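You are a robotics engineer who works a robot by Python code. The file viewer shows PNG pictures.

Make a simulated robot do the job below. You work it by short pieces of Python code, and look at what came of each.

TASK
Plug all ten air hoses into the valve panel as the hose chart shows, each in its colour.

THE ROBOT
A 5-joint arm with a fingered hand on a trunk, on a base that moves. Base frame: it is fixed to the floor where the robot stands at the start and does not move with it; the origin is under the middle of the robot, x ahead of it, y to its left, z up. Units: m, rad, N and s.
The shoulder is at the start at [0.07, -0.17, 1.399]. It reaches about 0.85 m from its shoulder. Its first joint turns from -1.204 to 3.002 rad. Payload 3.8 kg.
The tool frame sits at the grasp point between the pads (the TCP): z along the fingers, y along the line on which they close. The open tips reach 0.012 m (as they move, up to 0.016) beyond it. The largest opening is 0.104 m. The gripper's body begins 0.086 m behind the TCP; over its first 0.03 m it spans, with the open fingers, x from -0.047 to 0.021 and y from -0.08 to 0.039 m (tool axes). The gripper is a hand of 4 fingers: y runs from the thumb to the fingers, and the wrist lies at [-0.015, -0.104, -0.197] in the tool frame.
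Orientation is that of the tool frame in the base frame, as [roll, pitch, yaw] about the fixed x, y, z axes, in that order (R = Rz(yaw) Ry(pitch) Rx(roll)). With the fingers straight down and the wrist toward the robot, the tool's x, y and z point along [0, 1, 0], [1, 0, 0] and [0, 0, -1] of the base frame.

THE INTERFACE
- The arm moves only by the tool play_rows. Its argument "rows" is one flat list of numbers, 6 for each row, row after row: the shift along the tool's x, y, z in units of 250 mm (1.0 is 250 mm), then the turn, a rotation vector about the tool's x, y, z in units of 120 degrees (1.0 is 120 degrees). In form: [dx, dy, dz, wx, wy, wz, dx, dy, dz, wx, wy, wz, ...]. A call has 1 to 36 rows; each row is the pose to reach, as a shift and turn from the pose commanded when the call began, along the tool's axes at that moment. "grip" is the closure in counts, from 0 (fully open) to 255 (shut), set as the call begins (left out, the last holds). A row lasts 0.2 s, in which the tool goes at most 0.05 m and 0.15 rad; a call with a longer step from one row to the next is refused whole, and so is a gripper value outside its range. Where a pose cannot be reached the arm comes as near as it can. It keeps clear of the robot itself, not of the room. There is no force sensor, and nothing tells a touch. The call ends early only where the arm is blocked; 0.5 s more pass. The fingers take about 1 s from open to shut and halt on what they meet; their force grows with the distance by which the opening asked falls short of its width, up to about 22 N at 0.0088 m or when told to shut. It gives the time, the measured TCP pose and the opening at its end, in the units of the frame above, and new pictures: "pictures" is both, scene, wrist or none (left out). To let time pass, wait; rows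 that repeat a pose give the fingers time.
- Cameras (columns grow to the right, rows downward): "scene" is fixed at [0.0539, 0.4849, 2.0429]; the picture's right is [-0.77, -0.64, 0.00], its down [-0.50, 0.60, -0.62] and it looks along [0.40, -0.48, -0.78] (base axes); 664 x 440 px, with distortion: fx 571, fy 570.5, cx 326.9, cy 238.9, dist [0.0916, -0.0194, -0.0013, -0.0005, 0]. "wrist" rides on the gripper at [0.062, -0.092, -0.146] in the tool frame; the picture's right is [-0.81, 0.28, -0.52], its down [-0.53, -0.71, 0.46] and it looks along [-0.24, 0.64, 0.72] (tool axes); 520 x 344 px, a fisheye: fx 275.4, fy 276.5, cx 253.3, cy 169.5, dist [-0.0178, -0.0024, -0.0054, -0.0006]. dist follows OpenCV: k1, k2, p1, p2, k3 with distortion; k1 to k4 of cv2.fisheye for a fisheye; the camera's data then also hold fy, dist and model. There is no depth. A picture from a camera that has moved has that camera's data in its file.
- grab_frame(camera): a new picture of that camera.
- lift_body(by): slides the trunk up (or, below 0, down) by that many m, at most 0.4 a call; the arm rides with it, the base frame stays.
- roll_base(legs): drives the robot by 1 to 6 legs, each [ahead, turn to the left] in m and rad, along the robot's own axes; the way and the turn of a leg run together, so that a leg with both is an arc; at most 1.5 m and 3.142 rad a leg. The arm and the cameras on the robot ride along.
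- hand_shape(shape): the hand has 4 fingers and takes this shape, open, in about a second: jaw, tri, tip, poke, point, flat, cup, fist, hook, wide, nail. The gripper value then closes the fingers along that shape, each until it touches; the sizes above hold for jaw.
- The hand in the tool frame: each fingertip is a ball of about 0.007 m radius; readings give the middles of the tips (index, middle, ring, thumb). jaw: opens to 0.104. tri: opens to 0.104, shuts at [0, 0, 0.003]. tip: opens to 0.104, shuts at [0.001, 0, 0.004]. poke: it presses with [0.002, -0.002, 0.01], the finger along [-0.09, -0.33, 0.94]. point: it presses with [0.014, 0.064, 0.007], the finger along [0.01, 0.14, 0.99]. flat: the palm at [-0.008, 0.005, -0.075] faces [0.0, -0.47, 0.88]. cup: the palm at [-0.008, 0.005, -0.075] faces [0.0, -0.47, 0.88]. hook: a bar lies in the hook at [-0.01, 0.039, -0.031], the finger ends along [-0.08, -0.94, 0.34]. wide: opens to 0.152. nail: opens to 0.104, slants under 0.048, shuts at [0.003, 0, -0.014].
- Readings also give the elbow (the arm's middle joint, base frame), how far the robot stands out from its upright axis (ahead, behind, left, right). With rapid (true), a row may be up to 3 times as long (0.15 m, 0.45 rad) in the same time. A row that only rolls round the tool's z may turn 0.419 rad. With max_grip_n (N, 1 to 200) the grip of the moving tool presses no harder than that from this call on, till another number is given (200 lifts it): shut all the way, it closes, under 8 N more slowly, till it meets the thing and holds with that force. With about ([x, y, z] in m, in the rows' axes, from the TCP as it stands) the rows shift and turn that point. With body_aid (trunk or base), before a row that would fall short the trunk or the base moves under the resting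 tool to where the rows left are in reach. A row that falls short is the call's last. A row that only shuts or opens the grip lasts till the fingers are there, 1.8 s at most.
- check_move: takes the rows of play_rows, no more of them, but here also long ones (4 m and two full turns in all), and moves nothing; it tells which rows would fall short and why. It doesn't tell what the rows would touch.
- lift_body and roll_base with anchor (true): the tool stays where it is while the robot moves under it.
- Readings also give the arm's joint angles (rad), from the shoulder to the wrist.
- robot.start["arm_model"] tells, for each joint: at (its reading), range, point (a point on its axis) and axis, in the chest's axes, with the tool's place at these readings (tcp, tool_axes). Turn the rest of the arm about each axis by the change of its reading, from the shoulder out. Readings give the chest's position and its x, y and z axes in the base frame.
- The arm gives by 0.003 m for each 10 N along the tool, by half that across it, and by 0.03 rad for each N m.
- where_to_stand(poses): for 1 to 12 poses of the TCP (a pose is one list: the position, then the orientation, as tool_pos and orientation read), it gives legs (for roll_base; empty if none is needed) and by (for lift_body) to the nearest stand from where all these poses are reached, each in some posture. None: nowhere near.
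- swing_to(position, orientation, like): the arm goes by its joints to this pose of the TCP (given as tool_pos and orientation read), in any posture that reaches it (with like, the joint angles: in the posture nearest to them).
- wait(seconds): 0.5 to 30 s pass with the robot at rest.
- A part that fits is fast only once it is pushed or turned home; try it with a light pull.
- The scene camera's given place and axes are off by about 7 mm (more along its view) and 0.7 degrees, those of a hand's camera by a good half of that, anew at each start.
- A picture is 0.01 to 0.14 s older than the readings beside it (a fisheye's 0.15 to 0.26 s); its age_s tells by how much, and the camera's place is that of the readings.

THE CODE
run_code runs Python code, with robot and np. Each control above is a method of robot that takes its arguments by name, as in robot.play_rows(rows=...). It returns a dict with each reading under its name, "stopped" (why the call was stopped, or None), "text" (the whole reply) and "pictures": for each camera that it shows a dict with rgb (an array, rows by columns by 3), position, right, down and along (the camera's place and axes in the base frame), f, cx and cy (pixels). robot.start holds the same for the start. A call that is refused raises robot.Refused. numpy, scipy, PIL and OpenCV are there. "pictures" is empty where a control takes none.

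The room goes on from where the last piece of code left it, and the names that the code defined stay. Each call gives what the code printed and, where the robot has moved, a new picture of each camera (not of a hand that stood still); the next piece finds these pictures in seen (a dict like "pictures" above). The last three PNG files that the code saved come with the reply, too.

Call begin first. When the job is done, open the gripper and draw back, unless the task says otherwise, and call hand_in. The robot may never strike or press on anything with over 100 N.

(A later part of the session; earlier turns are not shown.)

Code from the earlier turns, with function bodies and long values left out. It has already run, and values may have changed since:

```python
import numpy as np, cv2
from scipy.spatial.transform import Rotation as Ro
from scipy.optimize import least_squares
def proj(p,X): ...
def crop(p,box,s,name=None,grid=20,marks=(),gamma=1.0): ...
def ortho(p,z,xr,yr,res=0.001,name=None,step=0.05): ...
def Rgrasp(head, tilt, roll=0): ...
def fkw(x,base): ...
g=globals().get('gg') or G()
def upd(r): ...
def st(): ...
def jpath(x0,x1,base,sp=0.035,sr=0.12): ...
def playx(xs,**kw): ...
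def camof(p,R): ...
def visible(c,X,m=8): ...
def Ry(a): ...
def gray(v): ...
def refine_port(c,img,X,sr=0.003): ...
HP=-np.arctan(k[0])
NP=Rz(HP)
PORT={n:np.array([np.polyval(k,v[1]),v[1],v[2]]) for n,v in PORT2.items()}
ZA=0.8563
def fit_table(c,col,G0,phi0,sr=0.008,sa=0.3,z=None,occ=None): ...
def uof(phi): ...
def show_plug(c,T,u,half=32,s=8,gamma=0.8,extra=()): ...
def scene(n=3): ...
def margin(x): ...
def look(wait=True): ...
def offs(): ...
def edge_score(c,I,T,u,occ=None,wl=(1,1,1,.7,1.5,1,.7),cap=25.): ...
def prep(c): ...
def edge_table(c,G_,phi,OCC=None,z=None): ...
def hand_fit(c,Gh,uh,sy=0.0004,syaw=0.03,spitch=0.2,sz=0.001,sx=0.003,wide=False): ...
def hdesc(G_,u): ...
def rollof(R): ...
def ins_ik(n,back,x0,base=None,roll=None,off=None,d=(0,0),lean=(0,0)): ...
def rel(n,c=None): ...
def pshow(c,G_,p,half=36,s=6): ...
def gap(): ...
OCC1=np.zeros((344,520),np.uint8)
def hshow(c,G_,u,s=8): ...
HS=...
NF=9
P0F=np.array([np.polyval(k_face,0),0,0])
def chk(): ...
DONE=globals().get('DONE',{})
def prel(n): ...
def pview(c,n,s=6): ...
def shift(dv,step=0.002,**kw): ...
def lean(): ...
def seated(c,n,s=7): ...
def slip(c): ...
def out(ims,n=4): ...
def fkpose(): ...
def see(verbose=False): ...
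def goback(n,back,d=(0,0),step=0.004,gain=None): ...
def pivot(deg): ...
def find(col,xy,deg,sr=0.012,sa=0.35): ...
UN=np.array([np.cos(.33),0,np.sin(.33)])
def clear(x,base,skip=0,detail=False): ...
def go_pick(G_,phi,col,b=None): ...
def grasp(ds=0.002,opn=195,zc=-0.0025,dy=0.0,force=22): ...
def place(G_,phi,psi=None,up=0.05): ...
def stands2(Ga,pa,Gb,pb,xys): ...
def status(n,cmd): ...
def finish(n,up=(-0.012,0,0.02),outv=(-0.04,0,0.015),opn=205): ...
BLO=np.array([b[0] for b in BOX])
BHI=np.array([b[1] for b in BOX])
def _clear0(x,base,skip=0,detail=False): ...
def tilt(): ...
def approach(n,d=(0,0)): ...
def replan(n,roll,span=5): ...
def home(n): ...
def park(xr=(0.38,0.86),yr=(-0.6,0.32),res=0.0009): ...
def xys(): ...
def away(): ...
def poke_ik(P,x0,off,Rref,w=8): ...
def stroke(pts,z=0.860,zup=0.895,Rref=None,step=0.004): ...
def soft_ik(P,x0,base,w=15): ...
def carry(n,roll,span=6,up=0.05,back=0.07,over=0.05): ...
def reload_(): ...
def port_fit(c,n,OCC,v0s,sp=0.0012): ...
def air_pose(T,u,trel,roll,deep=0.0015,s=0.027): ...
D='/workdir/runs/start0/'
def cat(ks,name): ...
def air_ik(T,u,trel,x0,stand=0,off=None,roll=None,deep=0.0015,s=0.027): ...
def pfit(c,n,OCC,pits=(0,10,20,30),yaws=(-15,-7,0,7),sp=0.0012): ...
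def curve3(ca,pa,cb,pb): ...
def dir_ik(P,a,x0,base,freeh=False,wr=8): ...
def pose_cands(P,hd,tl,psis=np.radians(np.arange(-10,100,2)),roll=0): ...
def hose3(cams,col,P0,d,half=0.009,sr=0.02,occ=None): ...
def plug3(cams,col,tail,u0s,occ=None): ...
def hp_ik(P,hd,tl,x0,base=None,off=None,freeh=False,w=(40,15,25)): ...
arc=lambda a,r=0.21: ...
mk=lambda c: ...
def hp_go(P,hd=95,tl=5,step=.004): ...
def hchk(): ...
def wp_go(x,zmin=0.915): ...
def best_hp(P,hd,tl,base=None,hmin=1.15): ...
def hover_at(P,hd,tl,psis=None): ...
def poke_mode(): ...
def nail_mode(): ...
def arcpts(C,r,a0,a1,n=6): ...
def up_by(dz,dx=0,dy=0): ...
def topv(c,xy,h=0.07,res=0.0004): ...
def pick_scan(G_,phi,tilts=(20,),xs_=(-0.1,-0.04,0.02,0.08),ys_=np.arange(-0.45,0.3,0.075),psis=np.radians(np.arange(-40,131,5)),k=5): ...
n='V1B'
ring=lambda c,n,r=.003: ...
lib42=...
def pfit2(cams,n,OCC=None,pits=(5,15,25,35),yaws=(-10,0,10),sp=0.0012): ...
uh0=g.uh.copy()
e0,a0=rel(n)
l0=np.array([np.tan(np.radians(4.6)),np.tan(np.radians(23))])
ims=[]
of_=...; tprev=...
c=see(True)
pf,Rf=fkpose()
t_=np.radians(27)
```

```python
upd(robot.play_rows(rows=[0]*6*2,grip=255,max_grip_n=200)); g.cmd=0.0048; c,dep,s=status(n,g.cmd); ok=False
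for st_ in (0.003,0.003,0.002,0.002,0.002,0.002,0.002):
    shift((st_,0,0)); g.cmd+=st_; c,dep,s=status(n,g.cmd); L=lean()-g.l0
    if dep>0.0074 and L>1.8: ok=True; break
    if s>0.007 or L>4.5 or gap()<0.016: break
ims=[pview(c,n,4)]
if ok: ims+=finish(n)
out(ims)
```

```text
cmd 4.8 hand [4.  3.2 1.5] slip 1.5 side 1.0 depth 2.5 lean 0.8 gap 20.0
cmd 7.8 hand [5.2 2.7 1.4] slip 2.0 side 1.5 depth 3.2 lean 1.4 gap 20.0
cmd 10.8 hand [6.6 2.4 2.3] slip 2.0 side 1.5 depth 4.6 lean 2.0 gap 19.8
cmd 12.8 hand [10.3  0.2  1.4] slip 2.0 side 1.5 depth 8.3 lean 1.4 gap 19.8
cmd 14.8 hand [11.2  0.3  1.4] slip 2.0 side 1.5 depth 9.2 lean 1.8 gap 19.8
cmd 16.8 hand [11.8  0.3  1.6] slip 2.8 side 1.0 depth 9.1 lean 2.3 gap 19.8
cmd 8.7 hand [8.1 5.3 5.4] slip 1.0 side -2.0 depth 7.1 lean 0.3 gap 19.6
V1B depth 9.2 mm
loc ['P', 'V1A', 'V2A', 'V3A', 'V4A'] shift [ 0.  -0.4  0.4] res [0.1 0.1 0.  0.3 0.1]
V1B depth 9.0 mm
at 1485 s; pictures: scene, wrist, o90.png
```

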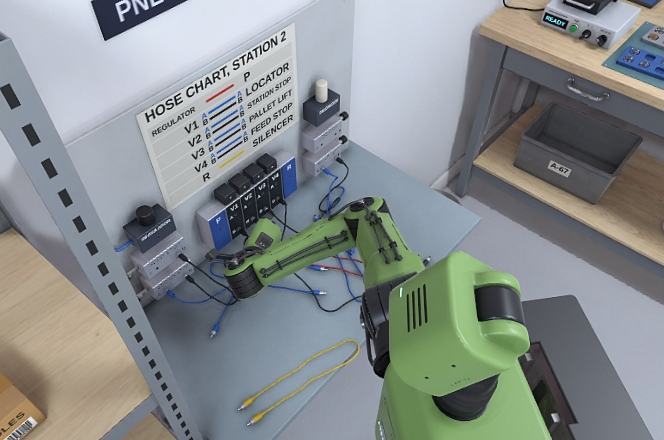

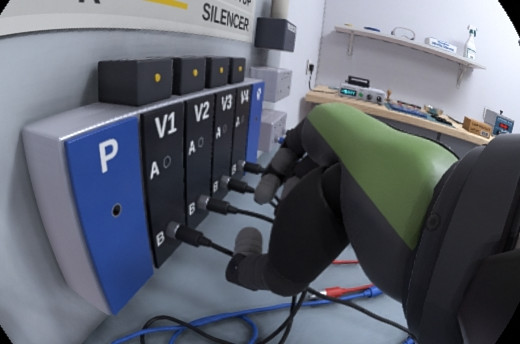

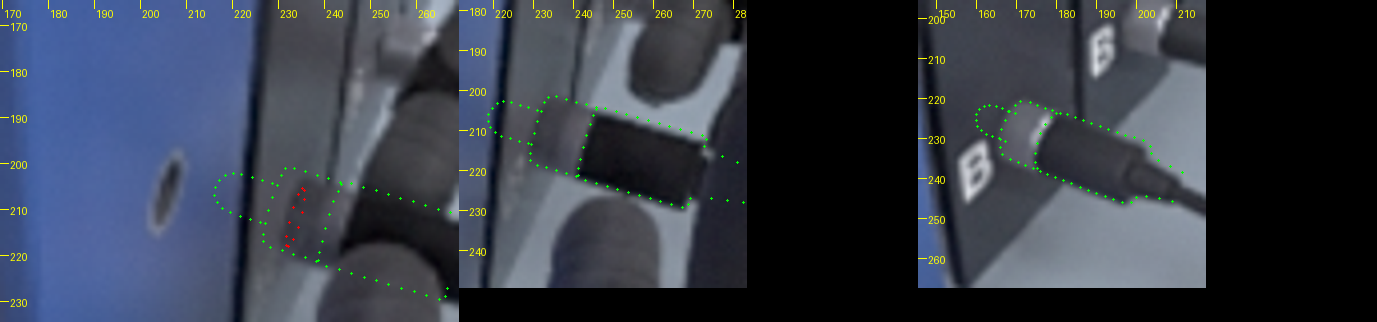

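```python
park()
def hclear(n,roll,tl,done,dep=0.015):
    R=Rgrasp(HP,np.radians(tl),np.radians(roll)); p=PORT[n]-NP[:,0]*(0.026-dep)-R@np.array([.0035,-.002,-.0105])
    P=HS[:,:3]@R.T+p; rr=HS[:,3]; Q=(P-P0F)@NP; dd=np.maximum(BLO[None]-Q[:,None],Q[:,None]-BHI[None]); db=(np.linalg.norm(np.maximum(dd,0),axis=2)+np.minimum(dd.max(2),0)).min(1)-rr
    Pp=np.array([PORT[m]-NP[:,0]*s for m in done for s in (.006,.014,.022,.031,.042)]); r=np.array([.006,.006,.006,.004,.003]*len(done))
    dp=(np.linalg.norm(P[:,None]-Pp[None],axis=2)-r[None]).min(1)-rr
    return round(db[4:NF].min()*1000),round(db[NF:].min()*1000),round(dp.min()*1000)
dn=list(DONE)
for n_,rs in (('LOCB',(-10,0)),('P',(0,12)),('V1A',(5,12)),('V2A',(5,12)),('V3A',(12,)),('V4A',(12,)),('R',(5,15)),('LOCA',(-10,-5)),('FEEDA',(-8,)),('REG',(0,)),('SIL',(0,))):
    print(n_,[(r,[hclear(n_,r,tl,dn) for tl in (4,8,12,16)]) for r in rs]); dn.append(n_)
```

```text
LOCB [(-10, [(-4, -7, 74), (0, 1, 74), (3, 7, 74), (5, 12, 74)]), (0, [(-4, -7, 76), (0, 1, 76), (3, 7, 76), (5, 12, 76)])]
P [(0, [(-3, -12, 47), (0, -11, 47), (3, -10, 47), (6, -8, 46)]), (12, [(-3, -7, 40), (0, 3, 40), (3, 10, 40), (5, 14, 40)])]
V1A [(5, [(-3, -7, 18), (0, 3, 18), (3, 13, 18), (5, 18, 17)]), (12, [(-3, -7, 21), (0, 3, 21), (3, 13, 21), (5, 18, 21)])]
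V2A [(5, [(-3, -7, 8), (0, 3, 8), (3, 13, 8), (5, 18, 8)]), (12, [(-3, -7, 12), (0, 3, 12), (3, 13, 11), (5, 18, 11)])]
V3A [(12, [(-3, -7, 12), (0, 3, 11), (3, 13, 11), (5, 18, 11)])]
V4A [(12, [(-3, -7, 12), (0, 3, 12), (3, 13, 11), (5, 18, 11)])]
R [(5, [(-3, -7, 8), (0, 3, 7), (3, 11, 7), (5, 15, 7)]), (15, [(-3, -7, 11), (0, 3, 11), (3, 10, 11), (5, 14, 11)])]
LOCA [(-10, [(-2, -7, 20), (2, 1, 20), (6, 7, 20), (8, 12, 20)]), (-5, [(-2, -7, 18), (2, 1, 18), (4, 7, 17), (7, 12, 17)])]
FEEDA [(-8, [(-2, -7, 19), (2, 1, 19), (5, 7, 19), (8, 12, 19)])]
REG [(0, [(-2, -7, 77), (0, 3, 77), (3, 14, 77), (5, 20, 77)])]
SIL [(0, [(-3, -7, 77), (0, 3, 77), (3, 14, 77), (5, 22, 77)])]
at 1492 s; pictures: scene, wrist, o91.png
```

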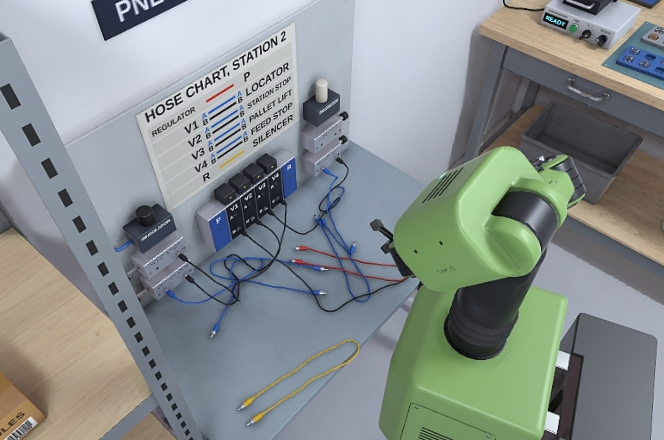

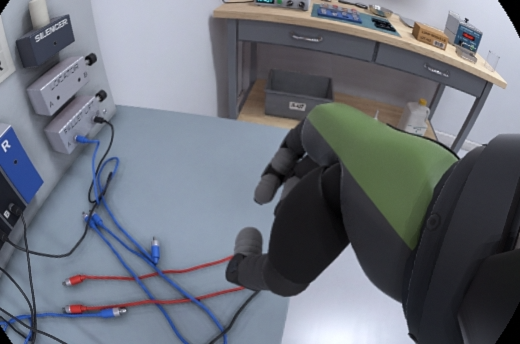

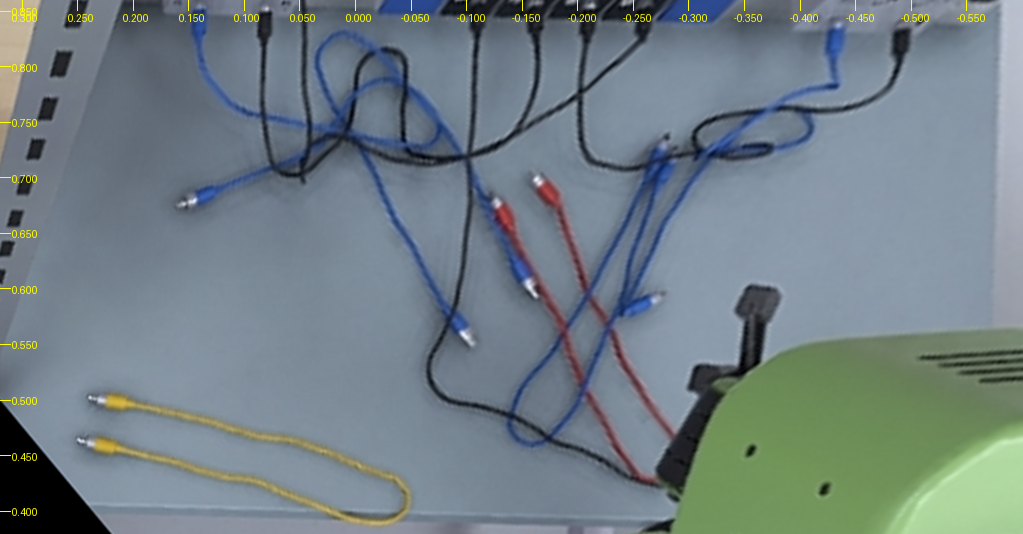

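```python
lib44='''
def loc(c,verbose=True,skip=()):
    I=gray(c); X=[];U=[];N=[]
    for n,P in PORT.items():
        if n in DONE or n in skip: continue
        d=P-c['position']; L=np.linalg.norm(d); cs=d@NP[:,0]/L
        if L>0.33 or cs<0.19 or not visible(c,P,10)[0]: continue
        uv=proj(c,P)
        if 200<uv[0]<280 and 185<uv[1]<235: continue
        o=refine_port(c,I,P,sr=0.003 if cs>.35 else 0.004)
        if o is None or o[1]<4: continue
        X.append(P); U.append(proj(c,o[0])); N.append(n)
    f=lambda z:(c['tp']+z[:3],Ro.from_rotvec(z[3:]).as_matrix()@c['tR'])
    while X:
        Xa=np.array(X);Ua=np.array(U)
        s=least_squares(lambda z:np.r_[(proj(camof(*f(z)),Xa)-Ua).ravel()/.25,z[:3]/.0007,z[3:]/.0017],np.zeros(6),loss='soft_l1',x_scale=1e-3)
        r=np.abs(proj(camof(*f(s.x)),Xa)-Ua).max(1)
        if np.linalg.norm(s.x[:3])<0.0022 and r.max()<0.6: break
        k=int(np.argmax(np.linalg.norm(proj(c,Xa)-Ua,axis=1)+3*r)); X.pop(k); U.pop(k); N.pop(k)
    g.np=len(X)
    if not X:
        if verbose: print('loc: no ports')
        return c
    p,R=f(s.x); c2=camof(p,R); c2.update(b=1,rgb=c['rgb'],tp=p,tR=R); g.pe,g.Re,g.c=p,R,c2
    if verbose: print('loc',len(N),(s.x[:3]*1000).round(1),end=' ')
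    return c2
YP=-0.002
def refit(c,wide=True):
    u=g.u0.copy(); u[1]=0; u/=np.linalg.norm(u); G0=g.Gh.copy(); k=(YP-G0[1])/0.56; G0=G0+k*np.array([-.33,.56,.76])
    g.Gh,g.uh=hand_fit(c,G0,u,wide=True,syaw=0.035,sy=0.0003,sz=0.002); print('hand',hdesc(g.Gh,g.uh)); return hshow(c,g.Gh,g.uh,5)
def prel(n):
    e,a=rel(n); print('tip',(e*1000).round(1),'axis',a.round(1),'gap %.1f'%(gap()*1000))
def settilt(t):
    global UN
    g.tilt=t; UN=np.array([np.cos(np.radians(t-1)),0,np.sin(np.radians(t-1))])
def toport(n,roll,span=4,up=0.05):
    t=np.radians(min(tilt(),g.tilt+1)); g.uh=np.array([np.cos(t),0,np.sin(t)])
    ims=carry(n,roll,span=span,up=up)
    x,e,r=ins_ik(n,-0.006 if tilt()<12 else -0.014,g.x,off=offs())
    if e>0.3 or abs(r-roll)>span+3 or clear(x,g.base,2)<0.004 or margin(x)<0.05: print('replanning',e,r); ims=replan(n,roll,span)
    return ims+approach(n)
def approach(n,d=(0,0)):
    x,e,r=ins_ik(n,-0.006 if tilt()<12 else -0.014,g.x,off=offs(),d=d); cl=clear(x,g.base,2); print('final roll %.1f clear %.3f err %.2f elbow %.2f'%(r,cl,e,x[2]))
    if cl<0.003 or e>0.4: raise Exception('replan')
    goback(n,0.028,d,step=.008); c=see(True); refit(c,False)
    goback(n,0.014,d,step=.005); c=see(True); refit(c,False)
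    goback(n,0.004,d); c=see(True); prel(n); return [pview(c,n,4)]
def tipvis(c,n): return (NP.T@(c['position']-PORT[n]))[0]<0.003
def status(n,cmd):
    c=see(); e,a=rel(n); L=lean()-g.l0; s,y=slip(c)
    if not tipvis(c,n) and abs(s-0.0012*L)>0.003: s=0.0012*L; print('est',end=' ')
    print('cmd %.1f hand %s slip %.1f side %.1f depth %.1f lean %.1f gap %.1f'%(cmd*1000,(e*1000).round(1),s*1000,y*1000,(e[0]-s)*1000,L,gap()*1000)); return c,e[0]-s,s
def retip(t):
    """other guess of the plug in the hand: tip moved along the view ray, pinch kept"""
    u=g.ub+t/0.026*np.array([0,.59,.81]); g.uh=u/np.linalg.norm(u)
def push(n,ts=(0,0.0017,-0.0017),d0=(0,0.0002)):
    ims=[]
    for t in ts:
        g.ub=g.uh.copy(); retip(t)
        if ims or t: goback(n,0.004,d0,gain=1); see()
        g.l0=lean(); goback(n,0.002,d0,step=.002); shift((0.0058,0,0)); g.cmd=0.0038; c,dep,s=status(n,g.cmd); L=lean()-g.l0
        if dep>0.0012:
            shift((0.0025,0,0)); g.cmd+=0.0025; c,dep,s=status(n,g.cmd)
        ims.append(pview(c,n,3.5))
        if dep>0.0023:
            c,ok=home(n); return ims[-1:]+[pview(c,n,3.5)],ok
        print('not entered at',t); shift((-g.cmd-0.004,0,0)); c=see(); chk(); refit(c,False)
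    return ims[-2:],False
def home(n,lmax=4.6):
    if tilt()<12 or clear(ins_ik(n,-0.015,g.x,off=offs())[0],g.base,2)<0.003:
        pivot(17-tilt()); g.u0=g.uh.copy()
    for k,st_ in enumerate((0.003,0.003,0.002,0.002,0.002,0.002,0.002)):
        shift((st_,0,0)); g.cmd+=st_; c,dep,s=status(n,g.cmd); L=lean()-g.l0
        if dep>0.0074 and L>1.8: return c,True
        if s>0.007 or L>lmax or gap()<0.016 or (dep<0.003 and L>1.3): break
    print('NO CLICK'); return c,False
def finish(n,up=(-0.012,0,0.02),outv=(-0.04,0,0.015),opn=208):
    b=(lean()-g.l0+0.6)*0.0028; shift((-b,0,0)); g.cmd-=b; c,dep,s=status(n,g.cmd)
    if lean()-g.l0<-0.3: shift((-(lean()-g.l0)*0.002,0,0))
    g.hold=False; upd(robot.play_rows(rows=[0]*6*2,grip=opn))
    if tilt()<17: pivot(20-tilt())
    c=see(); im=seated(c,n,4)
    if g.dep<0.0072: print('NOT SEATED'); return [im]
    shift(up,step=.005); shift(outv,step=.01); DONE[n]=g.pk[2]; c=see(True)
    return [im,seated(c,n,4)]
'''
open(D+'lib44.py','w').write(lib44); exec(lib44)
def reload_():
    for k in (30,31,35,36,38,39,41,42,43,44): exec(globals()['lib%d'%k],globals())
settilt(14)
hover_at((0.40,-0.36,0.97),30,12); c=look(); out([ortho(c,ZA,(0.34,0.56),(-0.42,-0.14),0.0005,step=0.02)])
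```

```text
hover 0.3 [-1.1   1.2   1.79 -0.9   2.47  1.48] [ 0.   0.4  8.1 -3.1]
move lala clear 0.081 box [ 0.4  -0.36  0.97] [ 0.45 -0.22  1.09]
at 1497 s; pictures: scene, wrist, o92.png
```

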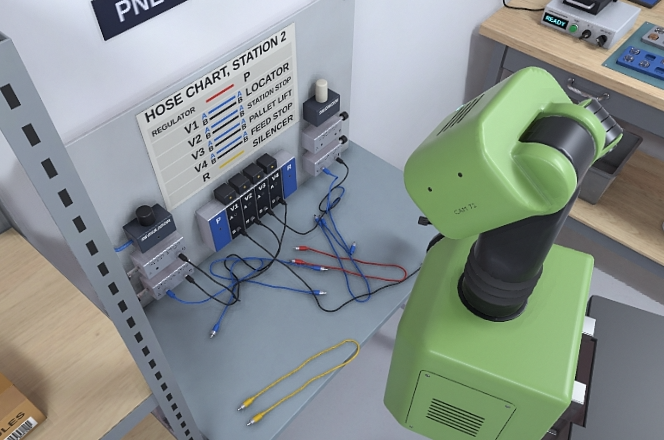

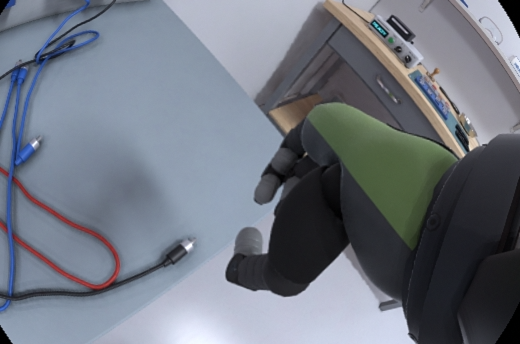

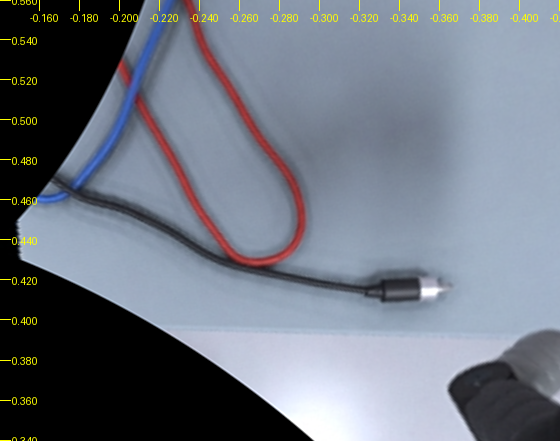

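```python
hover_at((0.41,-0.35,0.925),-10,12); poke_mode()
stroke([(0.398,-0.354),(0.43,-0.354),(0.46,-0.346),(0.485,-0.333),(0.505,-0.318)],z=0.8585); up_by(0.03,-0.055,0.0); nail_mode(); c=look(); out([topv(c,(0.48,-0.31),0.08)])
```

```text
hover 0.3 [-0.7   0.81  1.65 -1.19  2.59  1.48] [ 0.  -0.3 -4.8  1.3]
move la clear 0.068 box [ 0.4  -0.37  0.92] [ 0.41 -0.35  0.97]
stroke clear 0.058 lean 15..16
at 1521 s; pictures: scene, wrist, o93.png
```

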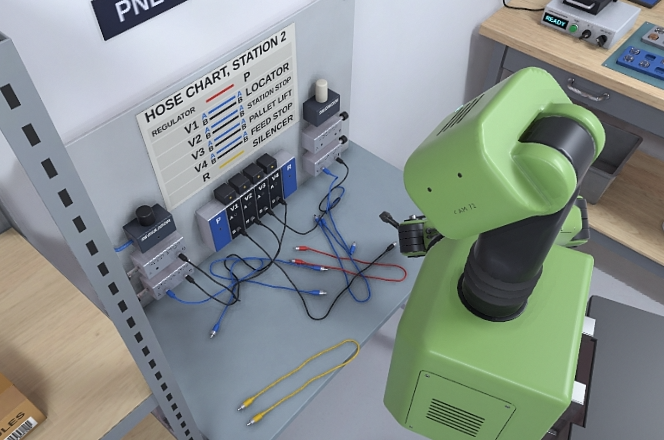

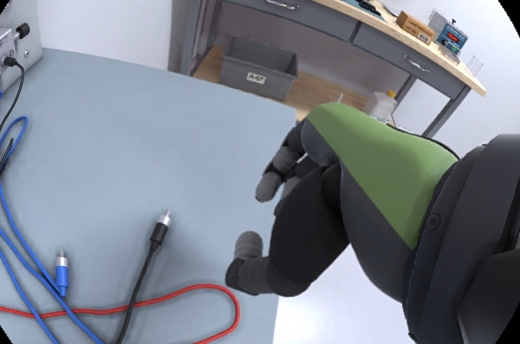

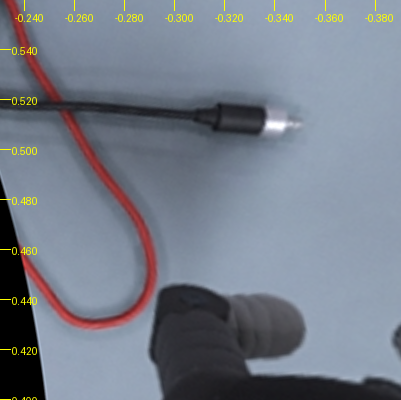

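```python
G1,p1=fit_table(c,'black',(0.512,-0.326),np.radians(-94),sr=0.006,occ=OCC1); print(G1,np.degrees(p1))
o=pick_scan(G1,p1,(14,),xs_=(-0.1,-0.04,0.02,0.07,0.11),ys_=np.arange(-0.9,0.45,0.06),psis=np.radians(np.arange(-60,150,4)),k=12)
```

```text
[ 0.5125 -0.3239  0.8563] -94.70263833250316
5
  1.74 [ 0.07 -0.78  1.61] [-0.99  2.28  0.97  1.55  1.12  1.05] 14
  2.16 [ 0.07 -0.78  1.68] [-1.08  2.18  0.98  1.46  1.05  1.1 ] 14
  2.34 [ 0.02 -0.72  1.47] [-1.03  2.34  0.95  1.6   1.02  1.05] 14
  2.44 [0.11 0.18 0.  ] [ 0.63  0.5   0.63 -1.9   2.87  1.34] 14
  3.13 [ 0.02 -0.66  1.33] [-1.04  2.42  1.14  1.44  0.95  1.08] 14
at 1521 s; pictures: none, as the robot has not moved
```

```python
g.rev=True; settilt(5)
for Gb,hb in (((0.55,-0.33),-15),((0.55,-0.33),-30)):
    o=stands2(G1,p1,np.array([*Gb,ZA]),np.radians(hb),[tuple(g.base[:2])]+[(x,y) for x in (-0.03,0.03,0.08) for y in (-0.45,-0.35,-0.25,-0.15,-0.05,0.05)]); print(hb)
    for a in o[:5]: print(round(a[0],2),np.round(a[1],2),round(a[2],2),a[3][1].round(2),a[4][1].round(2))
```

```text
-15
2.75 [-0.03 -0.45  1.61] 1.61 [-0.93  0.9   1.67 -0.98  2.39  1.42] [-0.84  0.91  0.96  0.47  1.19  1.44]
3.27 [-0.03 -0.25  0.49] 0.49 [-0.06  0.34  1.63 -1.01  0.72  1.4 ] [-0.75  2.18  1.71  0.5   1.61  1.11]
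3.28 [ 0.03 -0.45  1.47] 1.54 [-0.9   0.95  2.06 -1.32  2.3   1.35] [-0.87  0.88  1.24  0.24  1.11  1.44]
3.31 [-0.03  0.05  0.  ] 0.28 [-0.9   2.34  1.76 -0.16  2.46  1.14] [-0.87  2.1   0.93  1.34  1.31  1.04]
3.54 [-0.03 -0.05  0.14] 0.28 [-0.99  2.35  1.96 -0.48  2.59  1.18] [-0.79  2.17  1.3   1.    1.41  1.07]
-30
3.12 [-0.03  0.05  0.  ] 0.21 [-0.9   2.34  1.76 -0.16  2.46  1.14] [-0.8   2.13  1.09  1.1   1.52  1.04]
3.25 [-0.03 -0.25  0.63] 1.33 [-0.39  0.56  1.62 -0.74  1.09  1.42] [-0.84  0.87  0.87  0.57  1.14  1.44]
3.38 [ 0.08 -0.15  0.42] 1.05 [-0.5   0.49  1.77 -0.71  0.89  1.43] [-0.98  0.87  1.2   0.46  0.92  1.44]
3.39 [-0.03 -0.05  0.14] 0.21 [-0.99  2.35  1.96 -0.48  2.59  1.18] [-0.7   2.23  1.43  0.81  1.65  1.04]
3.42 [-0.03 -0.15  0.77] 1.19 [-0.81  1.07  1.76 -0.67  1.78  1.37] [-0.91  0.95  0.82  0.73  1.12  1.4 ]
at 1521 s; pictures: none, as the robot has not moved
```

```python
pk=(G1,p1,'black'); ims=[go_pick(*pk,(-0.02,-0.45,1.58))]; st(); ims+=grasp(ds=0.002,opn=198,force=14); out(ims)
```

```text
legs [[0.0, 0.93], [-0.82, 0.0], [0.0, -0.35], [0.27, 0.0], [0.0, 0.71]]
move alt clear 0.093 box [ 0.41 -0.37  0.95] [ 0.51 -0.22  1.04]
plug [ 0.5126 -0.3259  0.8563] -94.7 moved [ 0.1 -2.   0. ]
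p [ 0.5111 -0.3695  0.8817] rpy [-178.4   -3.3   84.2] x [-1.044   0.946   1.747  -0.974   2.463   1.4457] base [-0.0163 -0.4538  1.57  ] w 0.0259
refit [0.1 0.4 0. ] 0.7
down [ 0.   0.   0.   0.2  1.6 -0.1] [0.8574, 0.8593]
shut idx [  4.    7.8 -14.4] th [  3.1 -12.5 -15.8] gap 20.4 G [  2.9  -3.1 -14.3] tilt -176.4 yaw 5.9 tip [-22.9  -0.4 -15.9]
priors [  2.6  -3.9 -13.5] [  2.6  -4.3 -11.6]
up idx [  3.6   7.1 -13.1] th [  3.  -13.5 -15.5] gap 20.7 G [  3.3  -4.1 -12.7] tilt 179.4 yaw 5.6 tip [-22.6  -1.6 -12.4]
at 1550 s; pictures: scene, wrist, o94.png
```

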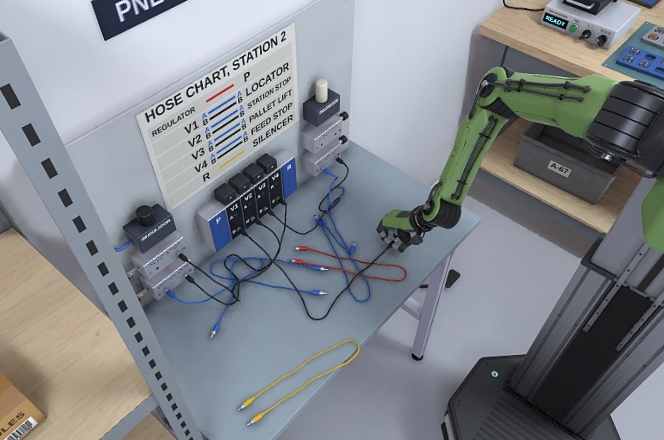

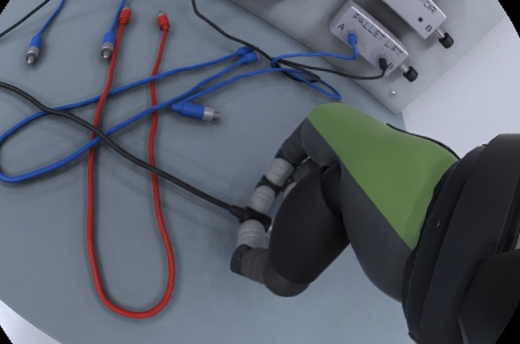

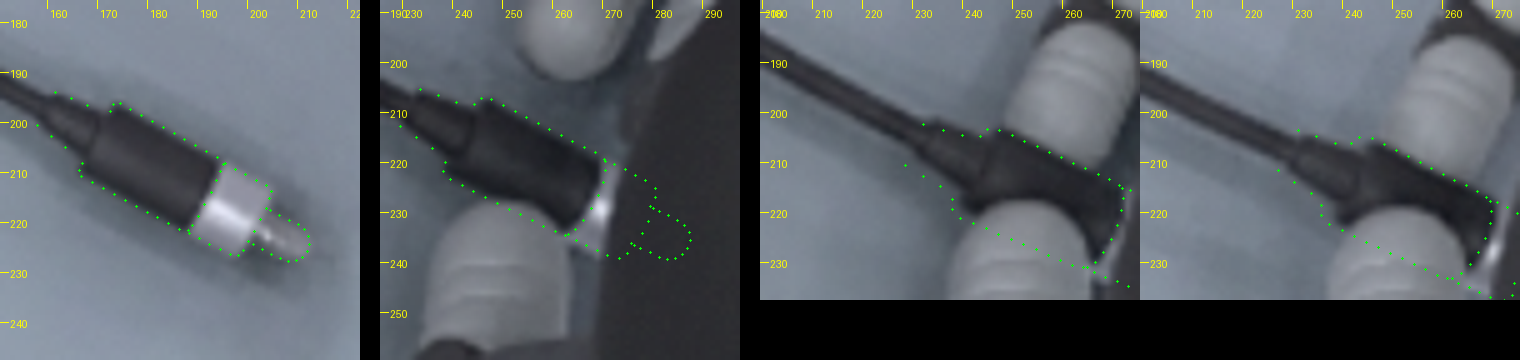

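```python
place((0.56,-0.335),np.radians(-15),psi=g.base[2],up=0.035); g.rev=False; settilt(18); S=scene(); c=look()
out([topv(S,(0.54,-0.29),0.12,0.0006),topv(c,(0.54,-0.29),0.12,0.0006)])
```

```text
move latlatlat clear 0.029 box [ 0.51 -0.33  0.89] [ 0.56 -0.33  0.9 ]
placed [0.8584, 0.8596]
at 1564 s; pictures: scene, wrist, o95.png
```

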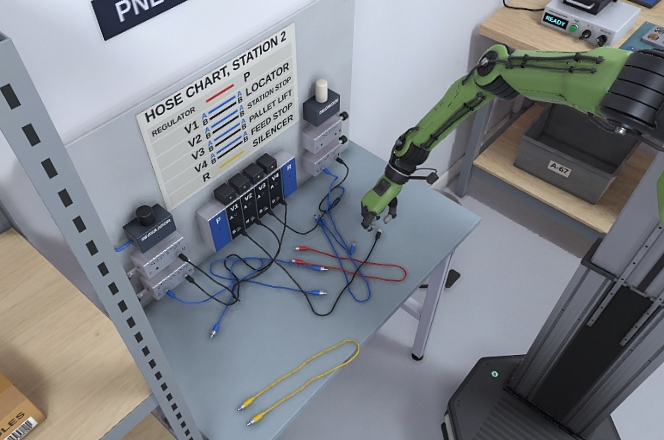

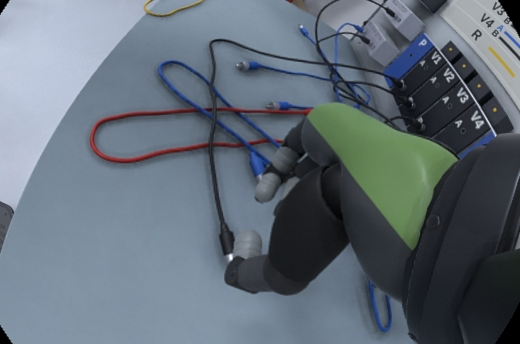

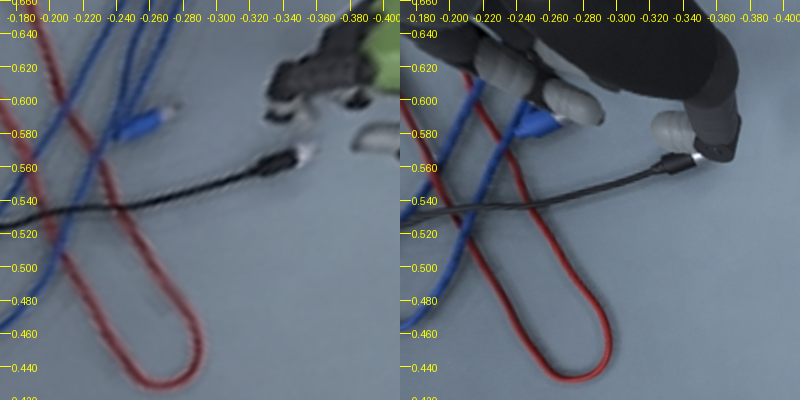

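```python
g.S=S; G1,p1,_=find('black',(0.563,-0.336),-72,sr=0.005)
o=pick_scan(G1,p1,(18,),xs_=(0.02,0.06,0.09,0.115),ys_=np.arange(-0.05,0.3,0.04),psis=np.radians(np.arange(-20,50,2.5)),k=8)
```

```text
black [ 0.5623 -0.3355] -72
52
  1.47 [0.12 0.11 0.22] [ 0.35  0.53  0.84 -1.76  2.81  1.4 ] 18
  1.5 [0.12 0.15 0.17] [ 0.38  0.58  0.87 -1.8   2.73  1.36] 18
  1.58 [0.09 0.07 0.26] [ 0.36  0.51  0.87 -1.83  2.86  1.39] 18
  1.66 [0.12 0.07 0.22] [ 0.29  0.49  1.05 -1.92  2.86  1.38] 18
  1.74 [0.09 0.11 0.22] [ 0.39  0.56  0.92 -1.88  2.78  1.36] 18
  1.75 [0.12 0.07 0.26] [ 0.33  0.48  0.82 -1.75  2.89  1.42] 18
  1.82 [0.09 0.15 0.22] [ 0.45  0.61  0.78 -1.79  2.72  1.36] 18
  1.83 [0.09 0.11 0.26] [ 0.42  0.56  0.71 -1.72  2.8   1.4 ] 18
at 1564 s; pictures: none, as the robot has not moved
```

```python
pk=(G1,p1,'black'); ims=[go_pick(*pk,(0.10,0.10,0.225))]; st(); out(ims)
```

```text
legs [[0.0, -0.16], [0.49, 0.0], [0.0, -0.37], [0.08, 0.0], [0.0, -0.82]]
move altaltalttalalt clear 0.099 box [ 0.43 -0.34  0.96] [ 0.55 -0.25  1.06]
plug [ 0.5675 -0.3339  0.8563] -65.8 moved [5.1 1.6 0. ]
p [ 0.5514 -0.3045  0.883 ] rpy [179.4 -18.2 -71.7] x [ 0.304   0.496   0.963  -1.869   2.873   1.4309] base [0.0997 0.1028 0.241 ] w 0.0257
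at 1586 s; pictures: scene, wrist, o96.png
```

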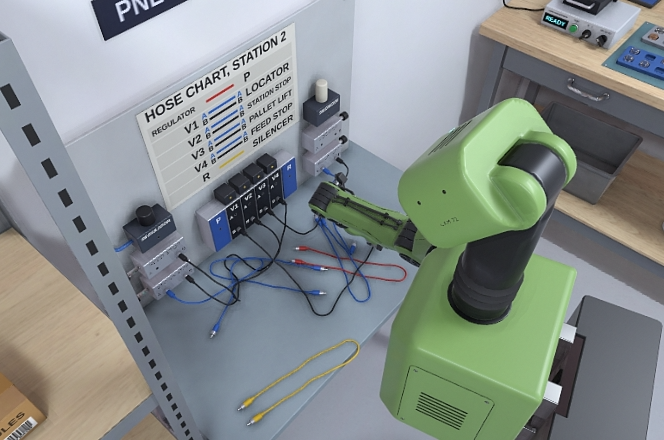

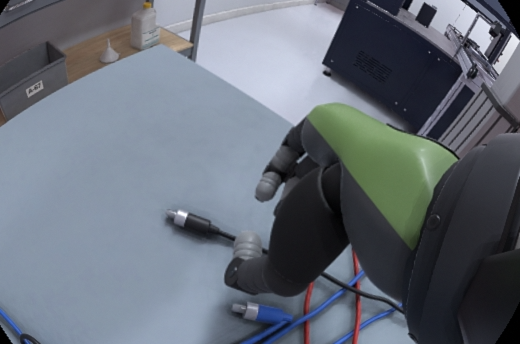

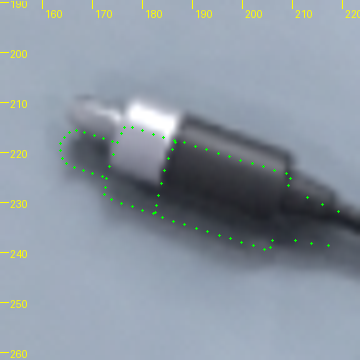

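```python
_ft=fit_table
def fit_edges(c,col,G0,phi0,sr=0.006,sa=0.1,z=None,occ=None):
    I=prep(c); G0=np.array([G0[0],G0[1],ZA])
    def sc(v):
        u=uof(v[2]); s,a,L=edge_score(c,I,np.array([v[0],v[1],ZA])+.026*u,u,cap=40.); a=np.clip(a.round().astype(int),0,[519,343]); return (s*(OCC1[a[:,1],a[:,0]]==0)).sum()
    r=np.arange(-sr,sr+1e-9,0.0007); v=max([(G0[0]+a,G0[1]+b,phi0+p) for a in r for b in r for p in np.linspace(-sa,sa,5)],key=sc)
    return np.array([v[0],v[1],ZA]),v[2]
c=g.c; G2,p2=edge_table(c,*fit_edges(c,'black',G1,p1,sr=0.004),OCC1); print(G2,np.degrees(p2)); g.pk=(G2,p2,'black'); ims=[pshow(c,G2,p2,s=5)]
fit_table=fit_edges
try: ims+=grasp(ds=0.0,opn=200)
finally: fit_table=_ft
out(ims)
```

```text
[ 0.5638 -0.3363  0.8563] -68.74621248300262
refit [-0.5  0.1  0. ] 0.9
down [-0.  -0.   0.   0.1  1.4 -0. ] [0.8576, 0.8595]
shut idx [  4.1   8.4 -15. ] th [  4.4 -12.1 -15.4] gap 20.5 G [  2.8  -2.8 -13.7] tilt 16.8 yaw 2.0 tip [27.6 -1.9 -6.2]
priors [  1.4  -2.9 -12.9] [  1.4  -3.  -11.7]
up idx [  3.5   8.5 -13.5] th [  2.3 -12.3 -15.3] gap 20.9 G [  2.   -2.9 -11.9] tilt 20.4 yaw 0.6 tip [26.4 -2.6 -2.9]
at 1596 s; pictures: scene, wrist, o97.png
```

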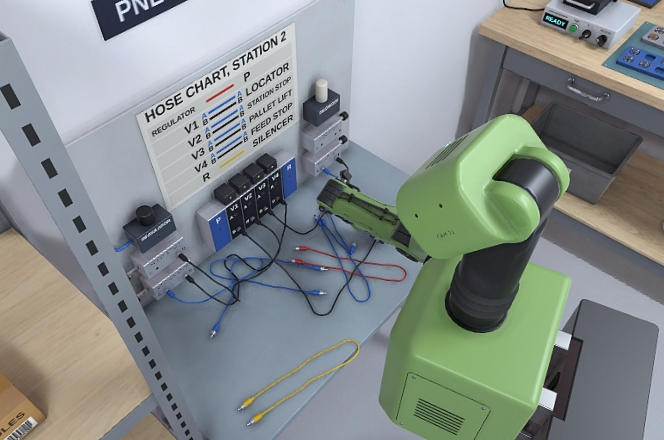

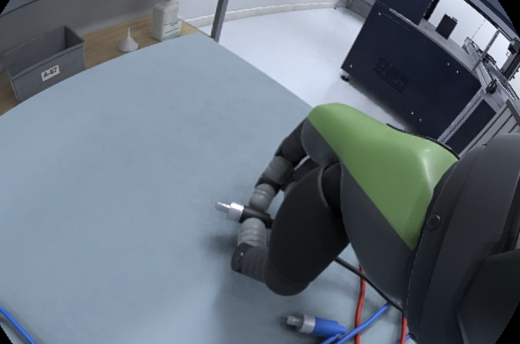

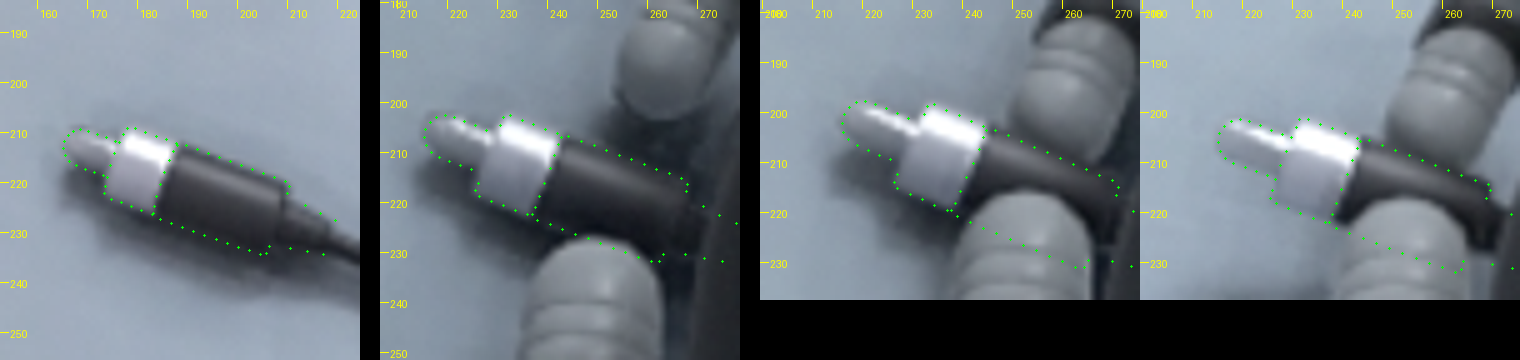

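```python
YP=-0.0023; n='LOCB'; ims=toport(n,-10,span=6); out(ims)
```

```text
1.28 0.31 [ 0.4643  0.9308  1.0854 -1.3742  1.6319  1.3068] (-19, -10.0, -7.5, 0.014)
move taltaltal clear 0.088 box [ 0.57 -0.43  0.95] [ 0.65 -0.32  1.12]
loc 3 [ 0.  -1.2 -0.7] hand G [  4.   -2.3 -10.7] tilt 11.0 yaw -0.6 tip [29.5 -2.6 -5.7]
tip [-44.8  -2.3   0.7] axis [3.1 7.2] gap 20.7
final roll -2.2 clear 0.018 err 0.00 elbow 0.84
loc 1 [ 0.1  0.2 -0.5] hand G [  3.8  -2.3 -10.8] tilt 13.1 yaw -0.1 tip [29.1 -2.3 -4.9]
loc: no ports
hand G [  3.9  -2.3 -10.9] tilt 12.5 yaw -0.3 tip [29.3 -2.4 -5.2]
loc: no ports
tip [-4.   0.4 -0.2] axis [ 0.3 -0.2] gap 20.7
at 1617 s; pictures: scene, wrist, o98.png
```

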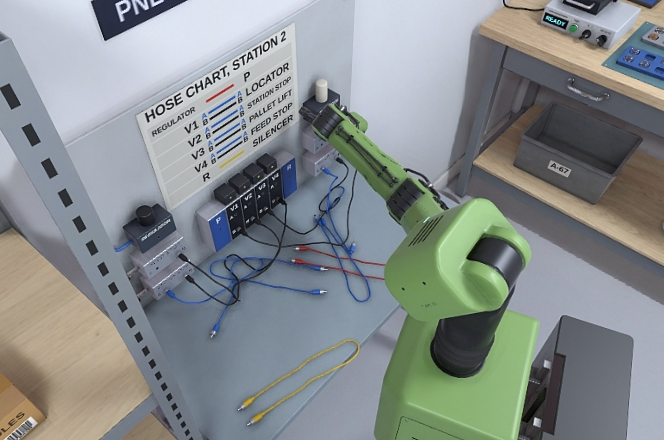

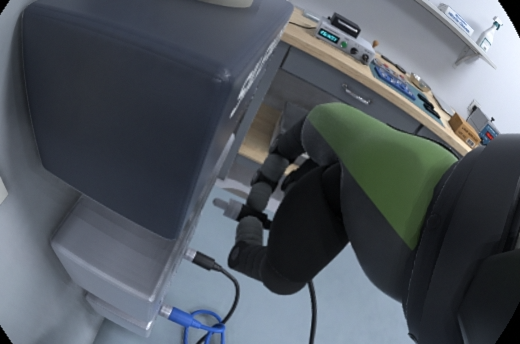

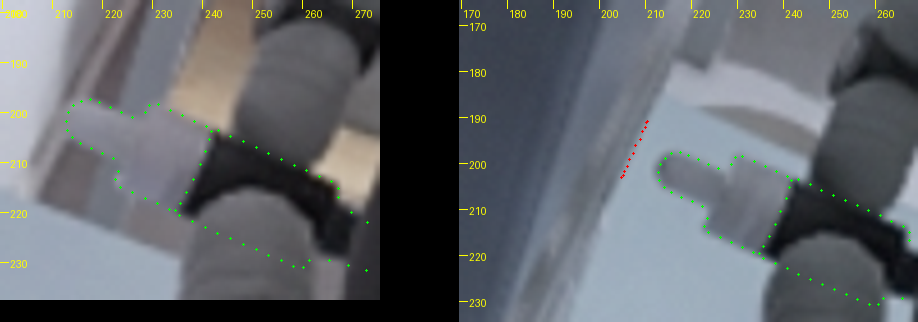

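```python
ims,ok=push(n)
if ok: ims+=finish(n)
out(ims)
```

```text
cmd 3.8 hand [3.5 0.  1.1] slip 1.3 side 0.0 depth 2.2 lean 0.7 gap 19.6
cmd 6.3 hand [ 4.5 -0.5  0.9] slip 1.5 side 0.0 depth 3.0 lean 1.1 gap 19.6
est cmd 9.3 hand [ 6.4 -1.5  1.6] slip 2.3 side 2.0 depth 4.2 lean 1.9 gap 19.8
cmd 12.3 hand [ 8.4 -1.   1.2] slip 0.2 side 1.5 depth 8.2 lean 2.6 gap 19.8
cmd 3.3 hand [ 3.8  0.2 -0.1] slip 0.5 side 0.5 depth 3.3 lean -0.9 gap 20.6
pivot roll -4.0 -> -9.1
LOCB depth 3.4 mm
NOT SEATED
at 1628 s; pictures: scene, wrist, o99.png
```

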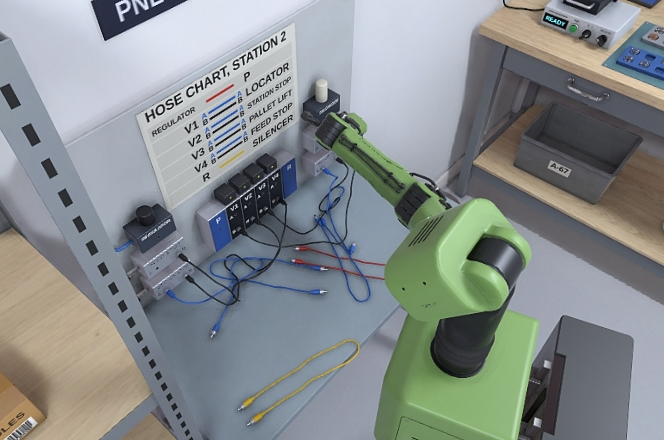

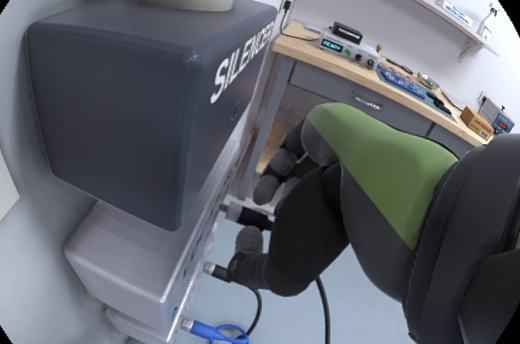

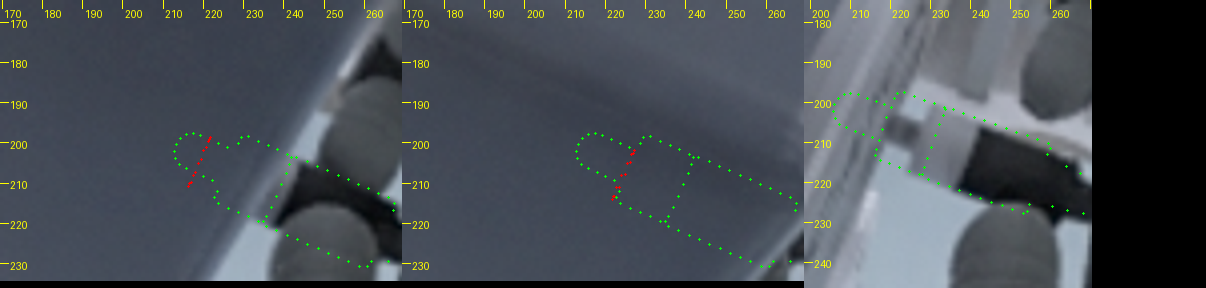

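```python
lib42=lib42.replace("def pfit2(cams,n,OCC=None,pits=(5,15,25,35),yaws=(-10,0,10),sp=0.0012):","def pfit2(cams,n,OCC=None,pits=(5,15,25,35),yaws=(-10,0,10),sp=0.0012,d0=0.001):")
i=lib42.index('def pfit2'); lib42=lib42[:i]+lib42[i:].replace("np.array([.001,0,0])","np.array([d0,0,0])").replace("[1,0,0]).round","[d0*1000,0,0]).round"); exec(lib42)
cA=see(True); shift((-0.004,0,0.016),step=.004); shift((-0.025,0,0.004),step=.008); pivot(8); cB=see(True)
T,u=pfit2([cA,cB],n,pits=(0,8),yaws=(-4,4),d0=0.0034)
for trel in (22,26):
    x,e=air_ik(T,u,trel,g.x,off=offs(),deep=-0.0012,s=0.0265); print(x.round(2),round(e,2),round(np.degrees(rollof(fkw(x,g.base)[1]))),round(clear(x,g.base,2),3))
out([show_plug(c,T,u,half=36,s=6,gamma=.65) for c in (cA,cB)])
```

```text
loc: no ports
pivot roll -15.8 -> -17.8
loc 3 [ 0.6 -0.3 -0.1] -1890 tip [ 3.2 -0.  -1. ] yaw,pitch [-1.2 -0.1]
-1866 tip [ 3.5  0.2 -0.5] yaw,pitch [2.3 4.3]
-1864 tip [ 3.5  0.1 -0.5] yaw,pitch [2.3 4.8]
[ 0.45  0.92  1.09 -1.35  1.69  1.31] 0.0 -9 0.026
[ 0.38  0.94  1.15 -1.3   1.78  1.31] 0.0 -10 0.027
at 1633 s; pictures: scene, wrist, o100.png
```

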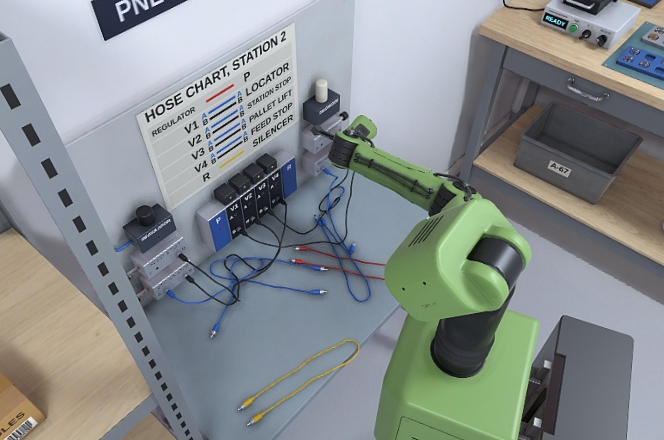

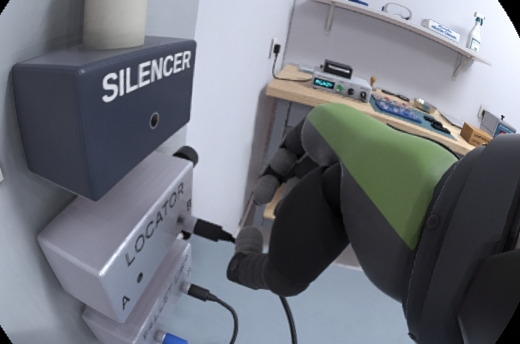

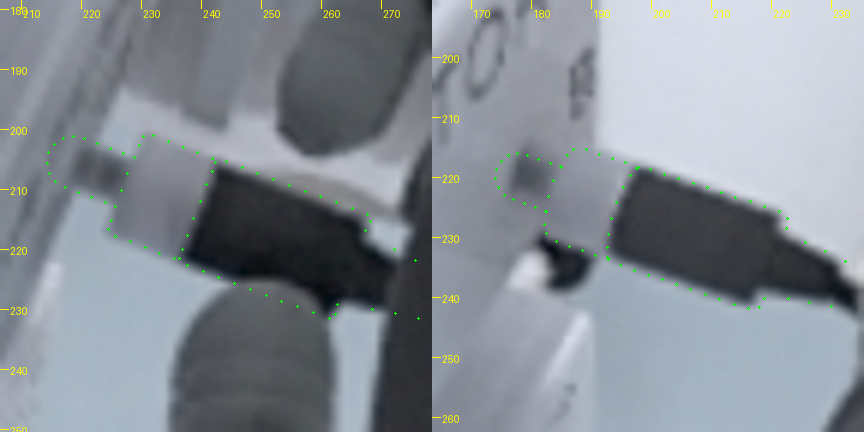

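```python
lib44+='''
def repinch(n,T,u,trel,s=0.0265):
    for sd in (0.024,0.010,0.0):
        x,e=air_ik(T,u,trel,g.x,stand=sd,off=offs(),deep=-0.001,s=s)
        if e>0.5 or clear(x,g.base,2)<0.003: raise Exception('repinch %s %s'%(e,clear(x,g.base,2)))
        playx(jpath(g.x,x,g.base,.005,.04)); c=see(True)
    Gh0=g.Re.T@(T-.026*u-g.pe); uh0=g.Re.T@u; print(hdesc(Gh0,uh0)); ims=[show_plug(c,T,u,half=36,s=4,gamma=.7)]
    if abs(Gh0[2]+0.0133)>0.0017: out(ims); raise Exception('not placed')
    g.l0=lean(); upd(robot.play_rows(rows=[0]*6*5,grip=255,max_grip_n=10)); upd(robot.play_rows(rows=[0]*6*2,grip=255,max_grip_n=200)); c=see()
    g.Gh,g.uh=hand_fit(c,Gh0,uh0,sy=0.001,sz=0.0007,syaw=0.03,spitch=0.04); print(hdesc(g.Gh,g.uh),gap()); g.G0,g.u0=g.Gh.copy(),g.uh.copy(); g.hold=True; chk()
    g.cmd=rel(n)[0][0]; return ims
'''
open(D+'lib44.py','w').write(lib44); exec(lib44); YP=-0.0023
T=PORT[n]+NP@np.array([0.0033,0,-0.0005]); u=NP@Ry(-np.radians(2))@np.array([1.,0,0])
ims=repinch(n,T,u,28); c,ok=home(n); ims.append(pview(c,n,4)); out(ims)
```

```text
loc 2 [ 0.1 -0.  -0.6] loc 2 [0.  0.4 0. ] loc 2 [-0.2 -1.  -0.7] G [  2.2  -1.4 -14.5] tilt 28.0 yaw -0.2 tip [25.2 -1.5 -2.3]
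G [  2.8  -2.  -14. ] tilt 27.1 yaw -0.3 tip [26.  -2.1 -2.1] 0.019685781671043696
cmd 6.8 hand [ 4.6 -0.2 -0.7] slip 1.0 side 0.5 depth 3.6 lean 1.0 gap 20.7
cmd 9.8 hand [ 5.7 -0.9 -0.5] slip 2.0 side 0.0 depth 3.7 lean 1.8 gap 20.7
cmd 11.8 hand [ 6.6 -1.  -0.6] slip 2.0 side 0.5 depth 4.6 lean 2.5 gap 20.7
cmd 13.8 hand [ 7.7 -1.2 -0.5] slip 2.8 side 0.0 depth 4.9 lean 3.3 gap 20.5
cmd 15.8 hand [ 9.5 -0.8  0.2] slip 4.8 side -0.5 depth 4.7 lean 3.5 gap 21.6
cmd 17.8 hand [10.7 -1.4  0.7] slip 5.8 side -0.5 depth 4.9 lean 3.8 gap 21.6
cmd 19.8 hand [11.9 -1.3  0.7] slip 7.0 side 0.0 depth 4.9 lean 4.3 gap 20.5
NO CLICK
at 1649 s; pictures: scene, wrist, o101.png
```

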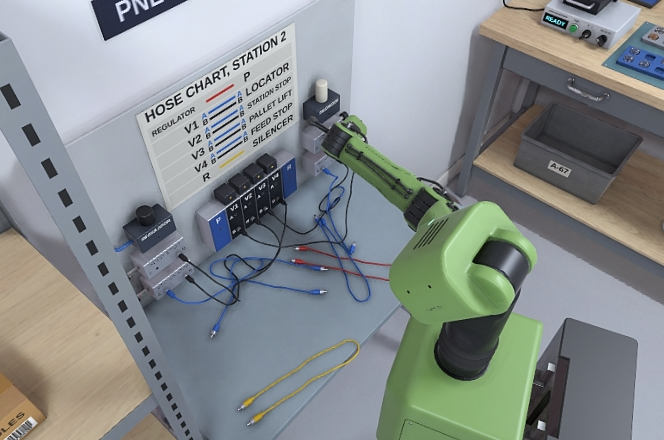

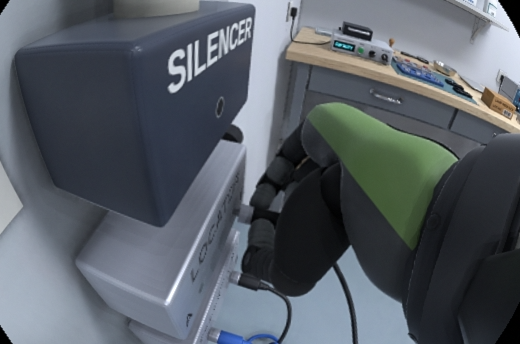

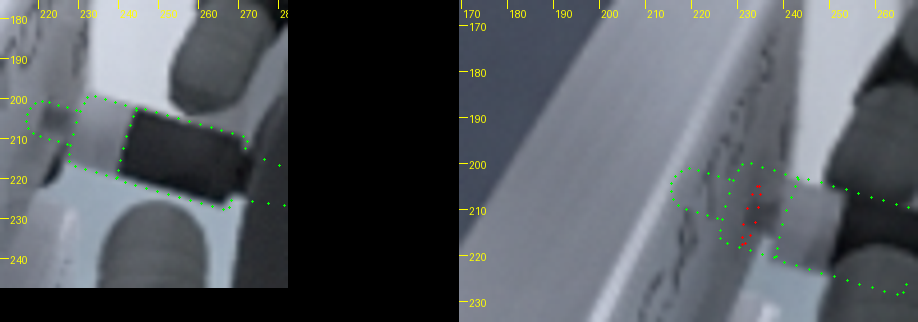

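```python
for dv in ((0,0.0018,0),(0,0,-0.0018),(0,0.0012,0.0018),(0,-0.0012,0.0015)):
    shift(dv); c,dep,s=status(n,g.cmd)
    if dep>0.0072 or gap()<0.018: break
out([pview(c,n,4)])
```

```text
cmd 19.8 hand [12.1 -1.   0.5] slip 7.0 side 0.0 depth 5.1 lean 4.6 gap 20.5
cmd 19.8 hand [12.3 -0.4  0.7] slip 7.0 side 0.0 depth 5.3 lean 4.5 gap 20.5
cmd 19.8 hand [12.3 -0.   0.8] slip 7.0 side 0.0 depth 5.3 lean 4.2 gap 20.5
cmd 19.8 hand [14.9  0.3  1.9] slip 6.2 side -1.0 depth 8.6 lean 2.7 gap 20.1
at 1653 s; pictures: scene, wrist, o102.png
```

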